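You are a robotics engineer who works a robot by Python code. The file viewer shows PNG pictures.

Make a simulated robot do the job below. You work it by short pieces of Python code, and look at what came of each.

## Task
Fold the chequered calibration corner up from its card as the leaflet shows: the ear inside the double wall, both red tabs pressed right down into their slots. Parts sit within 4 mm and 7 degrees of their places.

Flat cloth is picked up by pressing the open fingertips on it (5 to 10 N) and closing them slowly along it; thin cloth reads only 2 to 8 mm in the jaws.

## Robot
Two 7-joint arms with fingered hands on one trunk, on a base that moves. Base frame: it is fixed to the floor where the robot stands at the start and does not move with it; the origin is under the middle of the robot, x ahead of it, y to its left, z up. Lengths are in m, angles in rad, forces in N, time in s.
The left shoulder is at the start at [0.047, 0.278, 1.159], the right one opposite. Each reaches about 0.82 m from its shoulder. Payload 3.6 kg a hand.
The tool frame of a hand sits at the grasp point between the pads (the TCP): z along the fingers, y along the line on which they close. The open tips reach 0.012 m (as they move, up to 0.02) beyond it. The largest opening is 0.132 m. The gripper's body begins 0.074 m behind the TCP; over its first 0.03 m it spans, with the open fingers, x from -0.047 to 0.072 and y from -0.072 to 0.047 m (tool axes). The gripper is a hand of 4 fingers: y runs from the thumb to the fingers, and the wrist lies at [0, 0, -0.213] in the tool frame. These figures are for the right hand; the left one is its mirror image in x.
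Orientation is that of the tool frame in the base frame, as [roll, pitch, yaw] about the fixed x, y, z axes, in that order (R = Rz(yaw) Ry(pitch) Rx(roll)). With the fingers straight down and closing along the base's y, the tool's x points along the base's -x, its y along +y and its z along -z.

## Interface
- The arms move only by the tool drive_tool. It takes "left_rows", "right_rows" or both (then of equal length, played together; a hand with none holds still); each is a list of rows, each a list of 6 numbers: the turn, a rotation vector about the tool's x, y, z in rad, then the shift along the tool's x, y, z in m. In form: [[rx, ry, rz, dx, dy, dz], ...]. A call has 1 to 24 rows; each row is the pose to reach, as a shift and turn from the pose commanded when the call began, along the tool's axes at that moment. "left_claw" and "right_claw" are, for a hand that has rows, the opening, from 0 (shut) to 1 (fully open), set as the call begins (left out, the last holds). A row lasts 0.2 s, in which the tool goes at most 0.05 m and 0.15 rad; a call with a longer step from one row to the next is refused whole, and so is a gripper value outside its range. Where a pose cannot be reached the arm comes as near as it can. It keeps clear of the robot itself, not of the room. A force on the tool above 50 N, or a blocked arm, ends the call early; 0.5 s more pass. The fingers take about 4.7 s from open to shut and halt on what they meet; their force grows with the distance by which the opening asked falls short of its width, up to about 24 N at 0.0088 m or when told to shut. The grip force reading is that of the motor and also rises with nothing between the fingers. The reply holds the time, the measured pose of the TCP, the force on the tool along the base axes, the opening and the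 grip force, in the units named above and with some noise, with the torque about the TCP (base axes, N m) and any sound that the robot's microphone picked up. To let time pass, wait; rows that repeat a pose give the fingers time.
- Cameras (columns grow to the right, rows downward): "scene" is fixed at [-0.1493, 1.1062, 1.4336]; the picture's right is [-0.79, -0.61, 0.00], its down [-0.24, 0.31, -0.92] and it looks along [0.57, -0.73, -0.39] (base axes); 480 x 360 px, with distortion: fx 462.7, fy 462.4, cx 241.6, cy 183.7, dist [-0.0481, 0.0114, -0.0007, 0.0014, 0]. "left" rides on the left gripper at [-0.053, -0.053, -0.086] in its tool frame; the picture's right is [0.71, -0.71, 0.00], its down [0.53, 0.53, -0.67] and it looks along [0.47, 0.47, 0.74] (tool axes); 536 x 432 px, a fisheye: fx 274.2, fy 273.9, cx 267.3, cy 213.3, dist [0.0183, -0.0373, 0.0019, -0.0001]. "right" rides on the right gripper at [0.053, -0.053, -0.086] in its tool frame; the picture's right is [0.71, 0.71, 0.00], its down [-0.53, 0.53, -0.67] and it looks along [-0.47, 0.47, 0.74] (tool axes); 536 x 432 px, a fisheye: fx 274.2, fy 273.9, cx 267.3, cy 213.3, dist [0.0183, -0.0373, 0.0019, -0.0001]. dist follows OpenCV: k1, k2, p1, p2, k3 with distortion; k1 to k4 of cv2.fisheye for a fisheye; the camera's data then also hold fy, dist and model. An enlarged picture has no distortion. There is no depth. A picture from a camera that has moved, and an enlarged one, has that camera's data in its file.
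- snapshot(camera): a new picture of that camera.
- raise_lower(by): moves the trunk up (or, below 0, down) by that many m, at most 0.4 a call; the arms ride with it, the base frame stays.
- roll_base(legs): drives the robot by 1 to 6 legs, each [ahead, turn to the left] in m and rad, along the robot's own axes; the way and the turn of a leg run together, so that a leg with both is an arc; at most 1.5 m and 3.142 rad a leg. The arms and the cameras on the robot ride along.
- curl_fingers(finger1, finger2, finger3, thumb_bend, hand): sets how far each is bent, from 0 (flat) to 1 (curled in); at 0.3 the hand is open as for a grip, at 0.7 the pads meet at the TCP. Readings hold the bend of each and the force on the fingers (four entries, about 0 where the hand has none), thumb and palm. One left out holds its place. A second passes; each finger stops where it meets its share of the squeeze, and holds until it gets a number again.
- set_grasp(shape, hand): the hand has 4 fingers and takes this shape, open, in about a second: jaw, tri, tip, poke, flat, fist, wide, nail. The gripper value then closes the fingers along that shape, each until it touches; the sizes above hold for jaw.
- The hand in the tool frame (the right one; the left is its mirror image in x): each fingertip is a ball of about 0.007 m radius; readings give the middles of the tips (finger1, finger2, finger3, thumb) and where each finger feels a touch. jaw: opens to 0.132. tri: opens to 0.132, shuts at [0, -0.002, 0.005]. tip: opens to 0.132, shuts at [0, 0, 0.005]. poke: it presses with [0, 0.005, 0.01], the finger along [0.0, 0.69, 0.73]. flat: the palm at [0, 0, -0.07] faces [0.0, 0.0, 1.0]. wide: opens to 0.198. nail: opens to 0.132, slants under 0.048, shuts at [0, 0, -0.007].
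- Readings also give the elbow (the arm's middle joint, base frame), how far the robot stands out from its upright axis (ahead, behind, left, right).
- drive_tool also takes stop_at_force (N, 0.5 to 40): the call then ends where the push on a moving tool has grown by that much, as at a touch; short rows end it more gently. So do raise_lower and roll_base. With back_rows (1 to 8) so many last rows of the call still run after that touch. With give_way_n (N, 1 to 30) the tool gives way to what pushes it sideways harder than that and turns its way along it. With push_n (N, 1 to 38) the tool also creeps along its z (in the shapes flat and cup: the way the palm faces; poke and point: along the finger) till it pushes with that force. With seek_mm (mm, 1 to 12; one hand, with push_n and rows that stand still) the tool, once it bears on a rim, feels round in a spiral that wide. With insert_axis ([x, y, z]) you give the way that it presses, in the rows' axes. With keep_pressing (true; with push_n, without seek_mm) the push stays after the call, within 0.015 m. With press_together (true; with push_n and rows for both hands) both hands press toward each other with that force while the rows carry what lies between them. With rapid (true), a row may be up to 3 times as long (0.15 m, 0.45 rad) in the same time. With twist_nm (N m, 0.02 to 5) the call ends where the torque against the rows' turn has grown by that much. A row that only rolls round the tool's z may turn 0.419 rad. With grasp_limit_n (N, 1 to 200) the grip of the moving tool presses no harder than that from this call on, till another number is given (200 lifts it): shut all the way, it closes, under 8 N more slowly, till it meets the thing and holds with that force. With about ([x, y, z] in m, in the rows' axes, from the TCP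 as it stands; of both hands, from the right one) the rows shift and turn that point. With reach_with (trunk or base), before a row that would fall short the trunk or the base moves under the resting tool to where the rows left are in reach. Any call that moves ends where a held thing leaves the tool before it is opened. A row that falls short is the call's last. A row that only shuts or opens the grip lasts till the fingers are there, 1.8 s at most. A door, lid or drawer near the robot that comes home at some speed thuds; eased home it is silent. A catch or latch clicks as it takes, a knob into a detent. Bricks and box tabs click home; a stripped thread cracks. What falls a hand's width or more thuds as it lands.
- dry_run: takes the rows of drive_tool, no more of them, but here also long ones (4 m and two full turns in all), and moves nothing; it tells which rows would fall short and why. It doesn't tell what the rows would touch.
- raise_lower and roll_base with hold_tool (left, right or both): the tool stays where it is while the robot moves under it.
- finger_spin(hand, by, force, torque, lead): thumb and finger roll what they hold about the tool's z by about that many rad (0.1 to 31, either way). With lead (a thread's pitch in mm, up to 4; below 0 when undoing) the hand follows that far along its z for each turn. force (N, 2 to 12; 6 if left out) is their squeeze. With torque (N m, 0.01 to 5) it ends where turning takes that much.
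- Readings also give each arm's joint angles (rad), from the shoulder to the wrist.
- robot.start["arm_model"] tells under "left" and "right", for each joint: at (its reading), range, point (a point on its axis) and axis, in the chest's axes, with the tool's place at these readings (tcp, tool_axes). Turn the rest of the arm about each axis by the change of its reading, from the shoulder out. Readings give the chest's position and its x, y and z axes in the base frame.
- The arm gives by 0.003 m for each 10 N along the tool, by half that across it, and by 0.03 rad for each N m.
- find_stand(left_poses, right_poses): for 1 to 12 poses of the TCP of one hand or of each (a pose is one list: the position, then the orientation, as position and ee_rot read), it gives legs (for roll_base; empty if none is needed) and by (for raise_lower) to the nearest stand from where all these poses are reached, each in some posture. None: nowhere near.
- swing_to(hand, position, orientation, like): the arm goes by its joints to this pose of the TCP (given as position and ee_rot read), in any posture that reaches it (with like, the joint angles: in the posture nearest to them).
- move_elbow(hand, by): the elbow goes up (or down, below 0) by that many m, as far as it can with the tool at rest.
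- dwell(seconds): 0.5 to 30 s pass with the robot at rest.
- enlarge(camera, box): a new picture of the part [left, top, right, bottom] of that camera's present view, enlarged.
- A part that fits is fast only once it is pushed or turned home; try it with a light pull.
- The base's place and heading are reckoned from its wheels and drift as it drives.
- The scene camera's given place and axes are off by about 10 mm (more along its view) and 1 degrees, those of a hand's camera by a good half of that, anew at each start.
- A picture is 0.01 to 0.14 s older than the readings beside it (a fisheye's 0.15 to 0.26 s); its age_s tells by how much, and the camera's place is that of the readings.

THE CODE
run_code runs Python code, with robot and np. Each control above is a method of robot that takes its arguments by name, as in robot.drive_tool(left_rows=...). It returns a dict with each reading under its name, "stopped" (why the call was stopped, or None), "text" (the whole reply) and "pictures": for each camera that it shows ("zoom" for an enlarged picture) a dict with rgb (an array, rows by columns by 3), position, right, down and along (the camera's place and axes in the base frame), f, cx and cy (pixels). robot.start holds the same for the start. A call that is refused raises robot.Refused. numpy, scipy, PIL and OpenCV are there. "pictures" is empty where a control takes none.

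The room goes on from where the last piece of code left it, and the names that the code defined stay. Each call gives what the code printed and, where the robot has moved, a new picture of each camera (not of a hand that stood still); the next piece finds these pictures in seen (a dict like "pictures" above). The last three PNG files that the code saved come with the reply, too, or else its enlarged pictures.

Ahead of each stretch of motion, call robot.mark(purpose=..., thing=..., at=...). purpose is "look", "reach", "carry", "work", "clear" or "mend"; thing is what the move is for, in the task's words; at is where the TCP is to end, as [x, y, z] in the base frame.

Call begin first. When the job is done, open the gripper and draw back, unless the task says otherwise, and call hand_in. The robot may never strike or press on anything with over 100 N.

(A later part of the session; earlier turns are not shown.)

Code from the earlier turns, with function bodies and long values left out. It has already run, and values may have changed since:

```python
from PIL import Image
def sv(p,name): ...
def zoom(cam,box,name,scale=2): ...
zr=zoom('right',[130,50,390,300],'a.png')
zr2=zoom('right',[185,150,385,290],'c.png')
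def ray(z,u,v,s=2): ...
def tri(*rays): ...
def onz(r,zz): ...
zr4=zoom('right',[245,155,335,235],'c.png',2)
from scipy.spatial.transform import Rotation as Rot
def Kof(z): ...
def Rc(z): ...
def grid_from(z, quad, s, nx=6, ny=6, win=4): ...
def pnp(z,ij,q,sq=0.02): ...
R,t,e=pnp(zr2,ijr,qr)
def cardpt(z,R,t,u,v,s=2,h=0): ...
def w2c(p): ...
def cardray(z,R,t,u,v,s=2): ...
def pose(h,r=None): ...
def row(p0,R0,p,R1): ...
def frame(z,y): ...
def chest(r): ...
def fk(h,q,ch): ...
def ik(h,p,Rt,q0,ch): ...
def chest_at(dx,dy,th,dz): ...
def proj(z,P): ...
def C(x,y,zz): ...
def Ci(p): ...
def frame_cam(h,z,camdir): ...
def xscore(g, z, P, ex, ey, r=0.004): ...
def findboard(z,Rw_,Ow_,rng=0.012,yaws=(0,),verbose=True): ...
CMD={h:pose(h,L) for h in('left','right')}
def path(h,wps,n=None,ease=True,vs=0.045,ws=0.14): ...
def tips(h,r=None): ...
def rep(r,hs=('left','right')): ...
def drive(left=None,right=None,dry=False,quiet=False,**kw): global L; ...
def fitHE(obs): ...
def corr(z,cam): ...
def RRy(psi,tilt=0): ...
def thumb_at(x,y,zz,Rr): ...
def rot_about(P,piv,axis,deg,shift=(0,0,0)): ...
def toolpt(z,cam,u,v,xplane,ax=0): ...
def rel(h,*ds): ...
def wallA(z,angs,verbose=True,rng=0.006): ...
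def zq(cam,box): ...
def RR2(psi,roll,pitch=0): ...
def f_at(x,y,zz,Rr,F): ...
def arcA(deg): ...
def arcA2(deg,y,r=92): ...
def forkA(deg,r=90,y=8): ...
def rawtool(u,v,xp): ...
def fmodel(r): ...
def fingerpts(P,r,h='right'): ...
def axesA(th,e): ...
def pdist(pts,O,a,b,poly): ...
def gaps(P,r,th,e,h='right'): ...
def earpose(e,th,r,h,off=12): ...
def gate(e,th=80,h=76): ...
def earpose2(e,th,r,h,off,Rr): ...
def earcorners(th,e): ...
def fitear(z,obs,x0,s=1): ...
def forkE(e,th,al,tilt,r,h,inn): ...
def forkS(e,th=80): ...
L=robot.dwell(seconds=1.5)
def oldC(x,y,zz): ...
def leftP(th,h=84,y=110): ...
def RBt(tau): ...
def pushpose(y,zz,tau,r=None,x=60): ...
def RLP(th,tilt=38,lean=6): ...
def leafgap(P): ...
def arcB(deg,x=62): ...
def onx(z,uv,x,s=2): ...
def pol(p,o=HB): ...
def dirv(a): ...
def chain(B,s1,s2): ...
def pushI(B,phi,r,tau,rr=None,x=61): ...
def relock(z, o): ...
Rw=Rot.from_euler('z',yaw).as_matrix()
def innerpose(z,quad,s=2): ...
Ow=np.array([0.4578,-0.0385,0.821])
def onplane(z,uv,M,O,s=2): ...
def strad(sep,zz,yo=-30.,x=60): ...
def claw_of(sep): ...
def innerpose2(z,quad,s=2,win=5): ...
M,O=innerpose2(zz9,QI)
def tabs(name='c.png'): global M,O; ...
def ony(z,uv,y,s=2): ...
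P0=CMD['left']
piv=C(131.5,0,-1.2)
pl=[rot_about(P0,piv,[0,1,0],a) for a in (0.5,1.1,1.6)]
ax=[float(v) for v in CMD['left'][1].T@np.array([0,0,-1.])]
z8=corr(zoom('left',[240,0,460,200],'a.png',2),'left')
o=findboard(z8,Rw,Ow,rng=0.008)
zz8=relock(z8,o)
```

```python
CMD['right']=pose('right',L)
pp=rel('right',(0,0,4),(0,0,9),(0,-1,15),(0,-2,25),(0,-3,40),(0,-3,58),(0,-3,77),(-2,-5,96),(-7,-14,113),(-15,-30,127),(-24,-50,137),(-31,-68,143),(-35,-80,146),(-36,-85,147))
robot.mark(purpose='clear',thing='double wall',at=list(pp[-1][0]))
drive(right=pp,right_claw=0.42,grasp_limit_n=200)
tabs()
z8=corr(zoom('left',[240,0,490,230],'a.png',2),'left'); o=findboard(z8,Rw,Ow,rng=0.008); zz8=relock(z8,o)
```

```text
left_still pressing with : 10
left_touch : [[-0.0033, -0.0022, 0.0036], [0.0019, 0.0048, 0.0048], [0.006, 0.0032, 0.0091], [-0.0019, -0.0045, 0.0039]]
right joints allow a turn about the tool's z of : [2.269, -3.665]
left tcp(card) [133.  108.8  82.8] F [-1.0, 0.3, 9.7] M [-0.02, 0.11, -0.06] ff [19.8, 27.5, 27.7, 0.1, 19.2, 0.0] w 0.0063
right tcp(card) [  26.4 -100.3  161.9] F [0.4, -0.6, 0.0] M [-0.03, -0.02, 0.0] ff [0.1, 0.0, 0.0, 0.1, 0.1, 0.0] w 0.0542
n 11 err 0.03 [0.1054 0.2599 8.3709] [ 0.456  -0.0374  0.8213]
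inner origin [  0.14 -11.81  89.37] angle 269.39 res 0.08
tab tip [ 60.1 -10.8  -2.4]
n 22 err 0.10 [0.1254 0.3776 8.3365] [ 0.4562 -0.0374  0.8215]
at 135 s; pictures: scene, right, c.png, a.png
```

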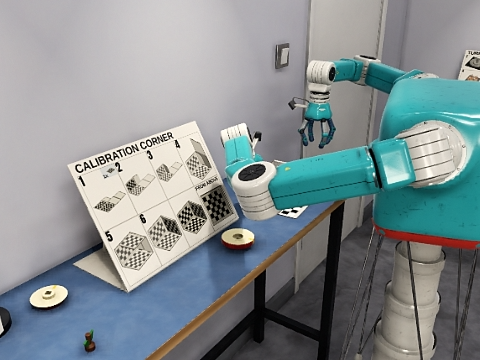

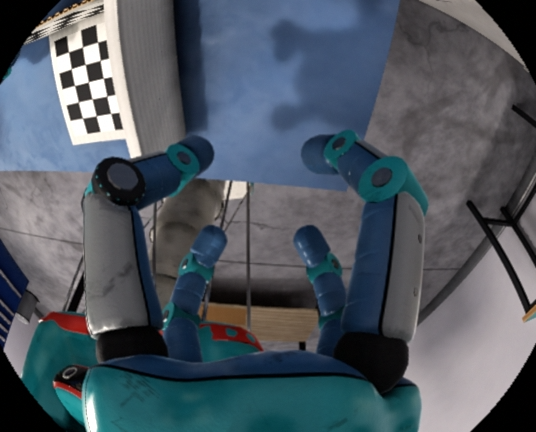

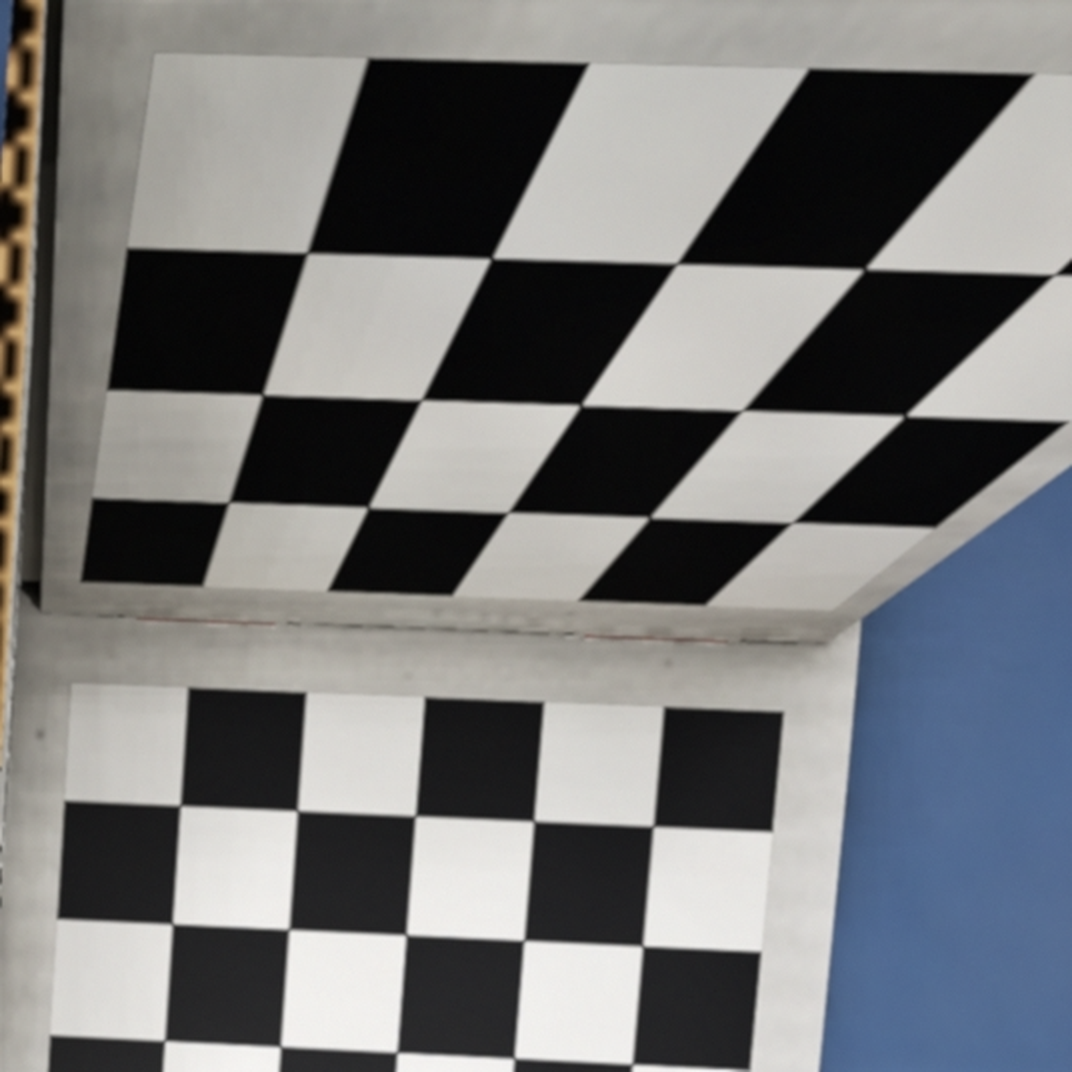

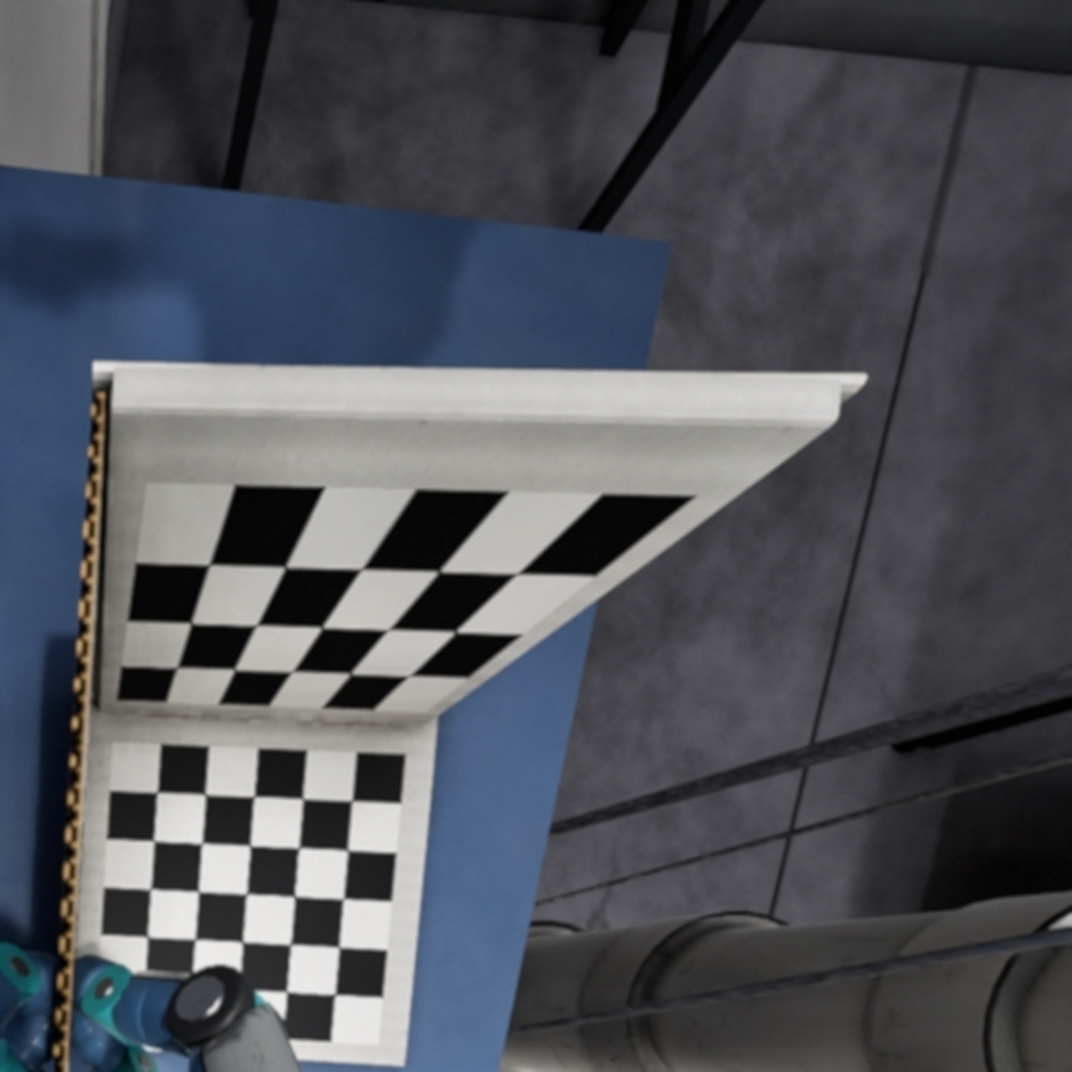

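```python
Ow=np.array([0.4562,-0.0374,0.821]); yaw=np.radians(8.35); Rw=Rot.from_euler('z',yaw).as_matrix()
CMD['left']=pose('left',L)
pl=rel('left',(0,0,1.5),(0.2,1,2.6),(0.8,4,2.8),(2,9,2.8),(3.5,16,2.8),(5,23,2.8),(6,28,2.7),(6.5,30,2.5)); print(leafgap(pl[-1]))
robot.mark(purpose='carry',thing='calibration corner',at=list(pl[-1][0]))
drive(left=pl)
z8=corr(zoom('left',[240,0,490,230],'a.png',1),'left'); o=findboard(z8,Rw,C(6,30,0),rng=0.010,yaws=(-0.03,0,0.03))
```

```text
[12. 23. 41. 61. 63. 74.]
left_touch : [[-0.0044, -0.0019, 0.0052], [0.0029, 0.0049, 0.0046], [0.0068, 0.0025, 0.008], [-0.0016, -0.0043, 0.0044]]
left joints allow a turn about the tool's z of : [1.396, -4.363]
left tcp(card) [140.  138.9  83.4] F [-0.5, -1.2, 5.0] M [-0.07, 0.09, 0.03] ff [22.5, 24.5, 26.6, 0.1, 18.9, 0.0] w 0.0062
right tcp(card) [  29.3 -101.4  161.6] F [0.9, -0.5, 0.4] M [-0.01, -0.03, 0.0] ff [0.0, 0.1, 0.0, 0.0, 0.0, 0.0] w 0.0542
n 22 err 0.10 [ 0.0186  0.2909 10.0878] [ 0.4627 -0.0108  0.8224]
at 137 s; pictures: scene, left, a.png
```

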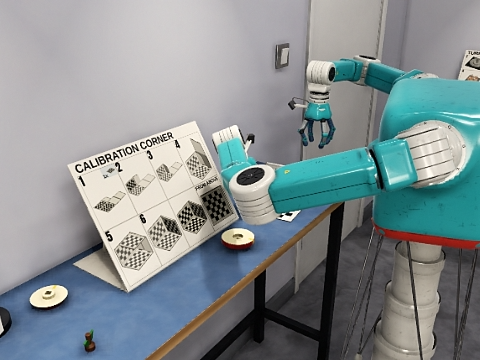

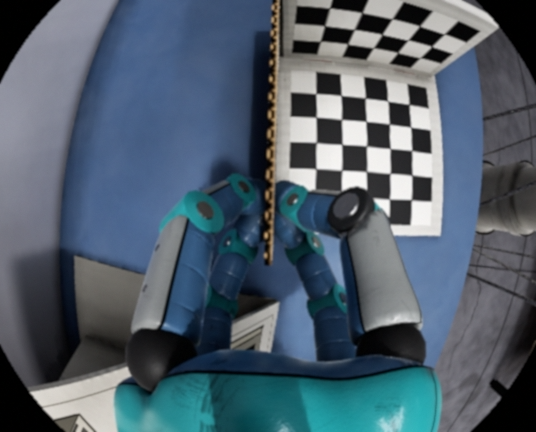

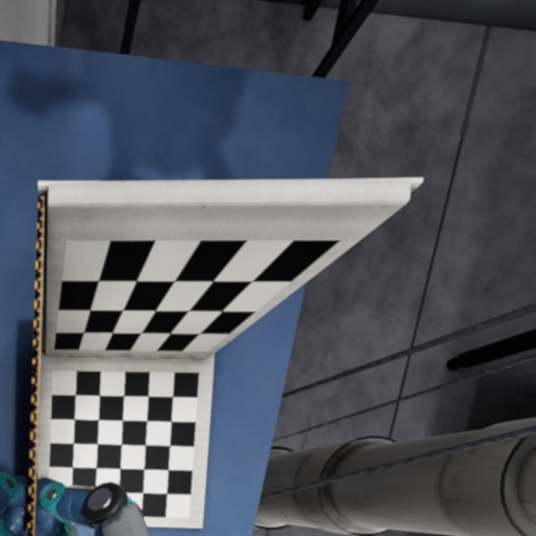

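```python
Ow=np.array([0.4627,-0.0108,0.821]); yaw=np.radians(10.09); Rw=Rot.from_euler('z',yaw).as_matrix()
CMD['left']=pose('left',L)
robot.mark(purpose='clear',thing='calibration corner',at=list(rel('left',(0,0,6))[0][0]))
drive(left=rel('left',(0,0,0.6),(0,0,1.2),(0,0,1.6),(0,0,2),(0,0,3.5),(0,0,6)),left_claw=0.24); print(tips('left').round(1))
z8=corr(zoom('left',[220,0,490,240],'a.png',2),'left'); o=findboard(z8,Rw,Ow,rng=0.010,yaws=(-0.03,0,0.03)); zz8=relock(z8,o)
```

```text
left joints allow a turn about the tool's z of : [1.571, -4.538]
left tcp(card) [134.5 109.6  86.1] F [-0.5, -0.4, -0.6] M [-0.02, 0.02, -0.02] ff [0.0, 0.0, 0.1, 0.1, 0.0, 0.0] w 0.032
right tcp(card) [  14.4 -126.3  160.6] F [-0.3, -0.1, 1.1] M [0.0, -0.01, 0.0] ff [0.0, 0.0, 0.0, 0.0, 0.0, 0.0] w 0.0542
[[151.1  94.   93.3]
 [150.  119.1  72.7]
 [118.3 118.2  71.8]
 [118.4  93.2  92.1]]
n 16 err 0.10 [-0.05    0.0051  9.6749] [ 0.4627 -0.0109  0.8226]
at 140 s; pictures: scene, left, a.png
```

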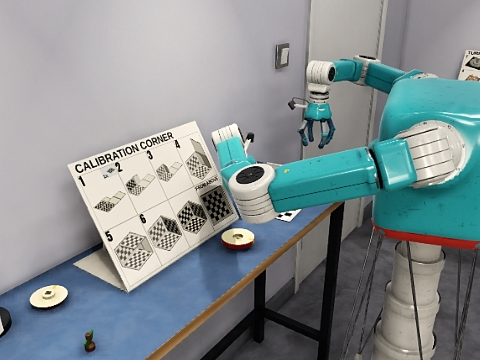

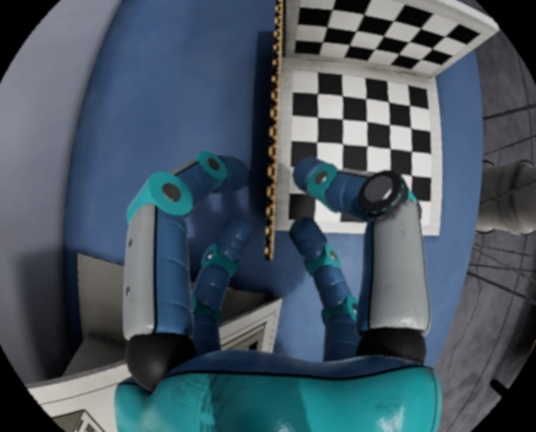

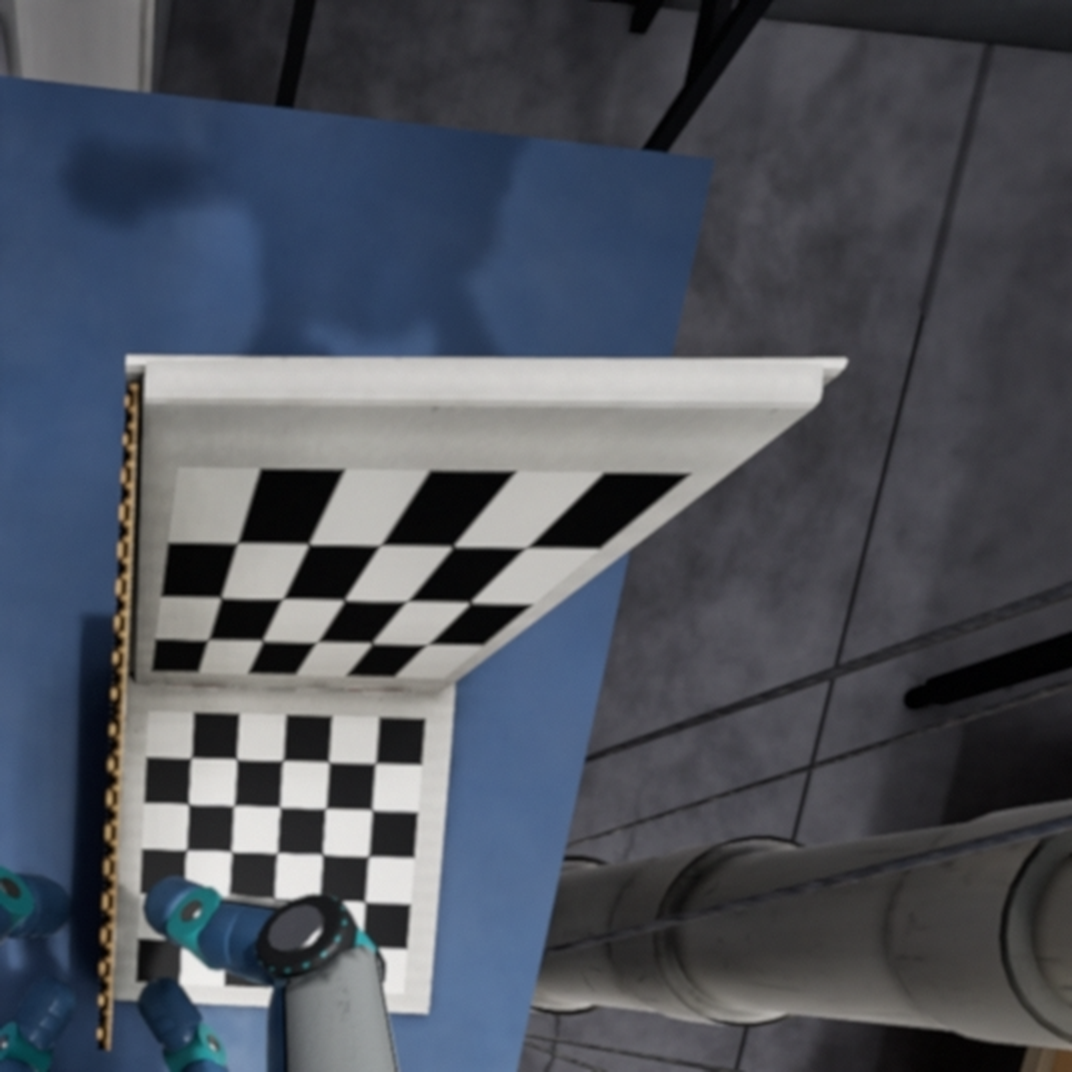

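```python
CMD['left']=pose('left',L); c0=Ci(CMD['left'][0]); Rl=CMD['left'][1]
pl=path('left',[(C(c0[0]-1,c0[1],c0[2]+48),Rl),(C(c0[0]-30,c0[1]+5,c0[2]+85),Rl),(C(45,140,215),Rl)],n=12)
print(min(leafgap(P).min() for P in pl),min(gaps(P,23,90,90,'left').min() for P in pl))
r=drive(left=pl,dry=True)
if 'every row is in reach' in r['text']:
    robot.mark(purpose='clear',thing='calibration corner',at=list(pl[-1][0]))
    drive(left=pl)
    z8=corr(zoom('left',[170,0,390,190],'a.png',2),'left'); o=findboard(z8,Rw,Ow,rng=0.010,yaws=(-0.02,0,0.02)); zz8=relock(z8,o)
    wallA(zz8,np.arange(84,94,1),rng=0.003)
    ks=[(i,j) for i in range(1,6) for j in range(1,4)]
    M,O=innerpose2(zz8,dict(zip(ks,map(tuple,proj(zz8,[C(*(O+M@[i*20,j*20,0])) for i,j in ks])))),s=1,win=3); print('tab tip',(O+M@[60,91.8,0]).round(1))
    zoom('scene',[215,140,335,235],'b.png',2); zoom('left',[230,20,330,80],'c.png',2)
```

```text
14.0 4.845895653277431
every row is in reach
left fingertips at the last pose, as now bent (base frame): [[0.501, 0.123, 1.042], [0.495, 0.147, 1.023], [0.464, 0.141, 1.021], [0.469, 0.116, 1.041]]
left joints allow a turn about the tool's z of : [1.92, -4.189]
left tcp(card) [ 46.  141.  215.4] F [0.4, 0.0, 0.2] M [0.01, -0.01, -0.02] ff [0.0, 0.1, 0.0, 0.0, 0.1, 0.0] w 0.032
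right tcp(card) [  14.3 -126.3  160.6] F [-0.4, 0.8, 0.4] M [0.0, 0.0, 0.01] ff [0.0, 0.0, 0.1, 0.0, 0.0, 0.0] w 0.0542
n 21 err 0.06 [0.245  0.2244 9.5032] [ 0.4619 -0.0096  0.8235]
wallA n 12 err 0.14 coarse 91 angle 90.0 ydir [ 0.0012  1.     -0.0027] hinge [130.   -0.6  -2.5] edge [130.1  -0.3 100.7]
inner origin [  0.07 -11.74  89.28] angle 269.45 res 0.19
tab tip [ 60.1 -10.9  -2.5]
at 143 s; pictures: scene, left, a.png, b.png, c.png
```

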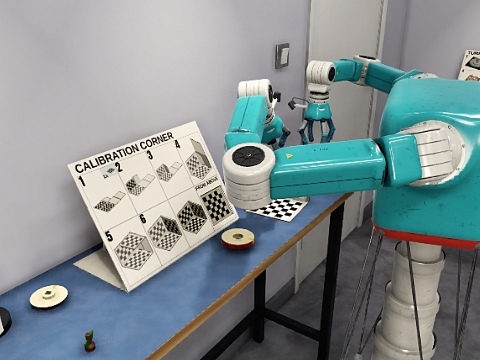

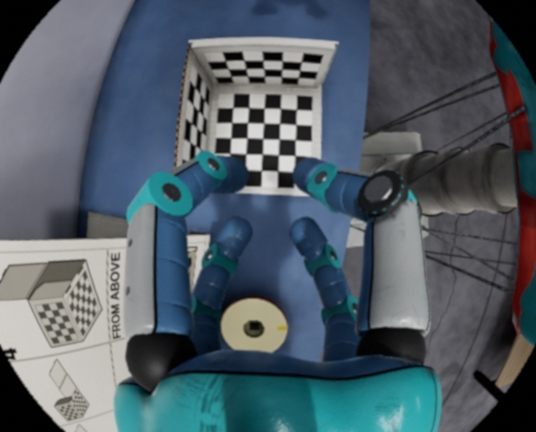

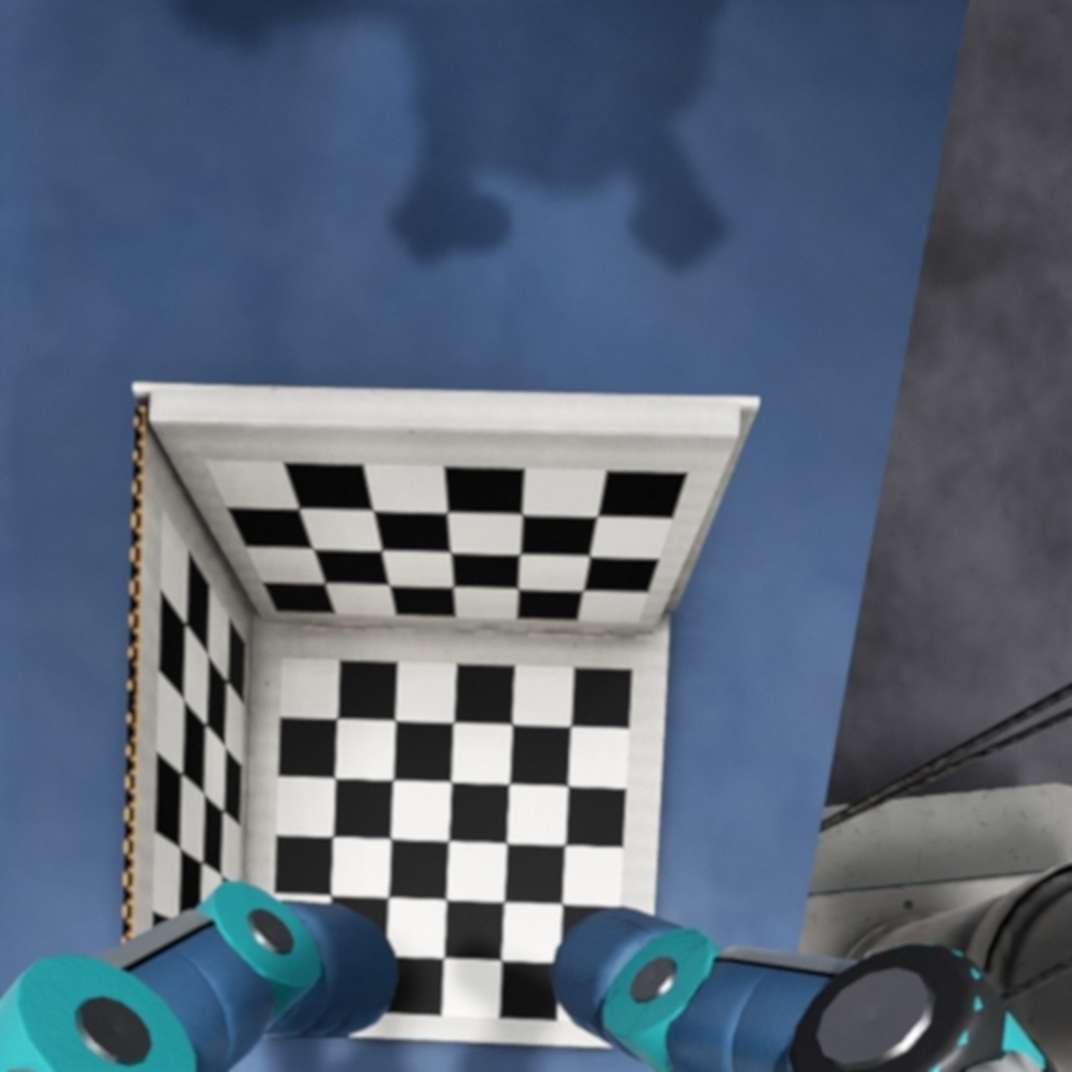

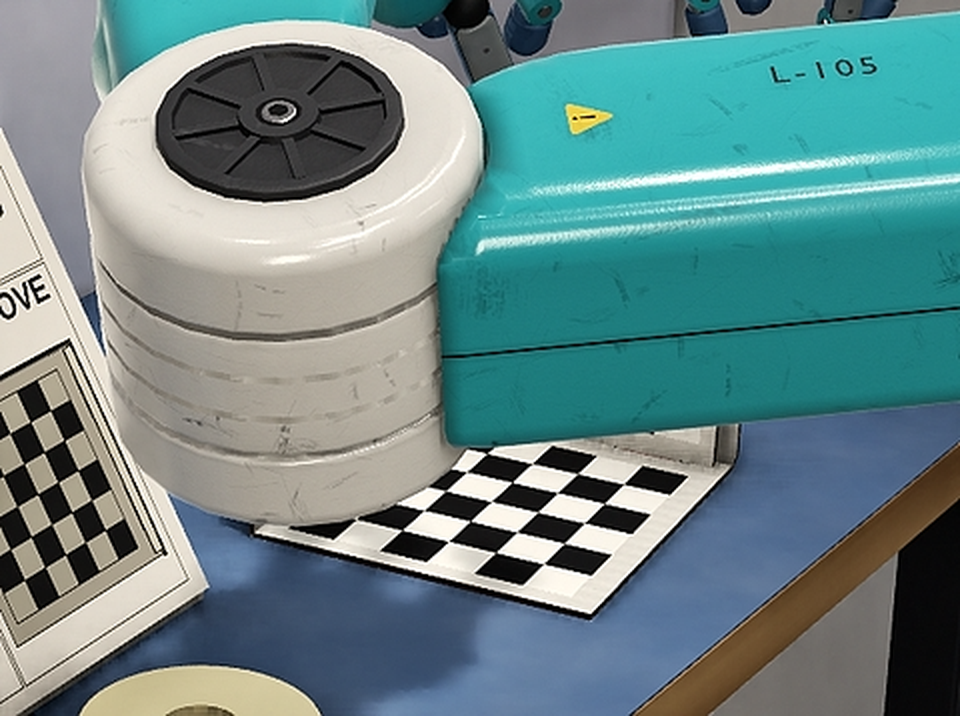

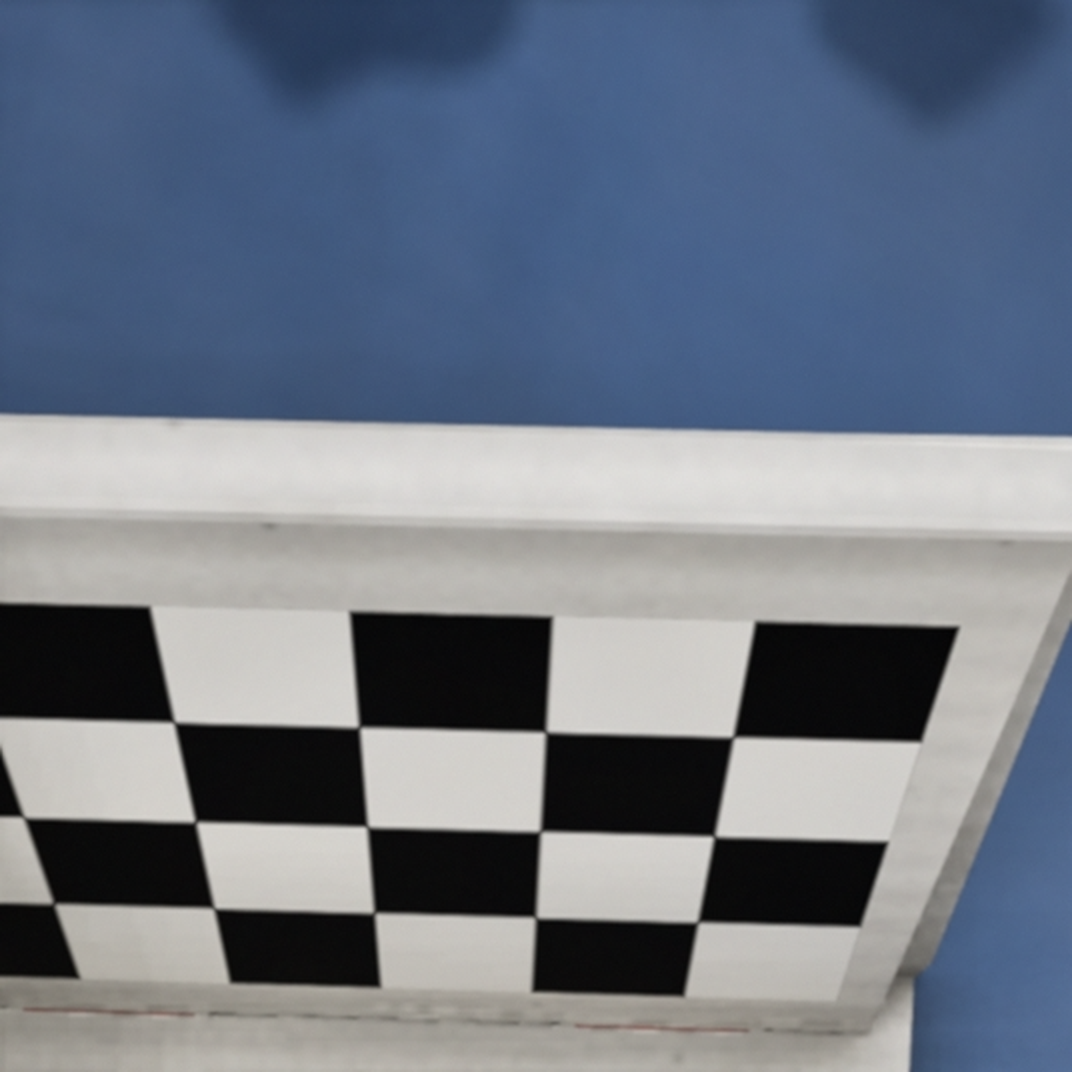

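Request:
hand_in()

```text
Handed in.
```

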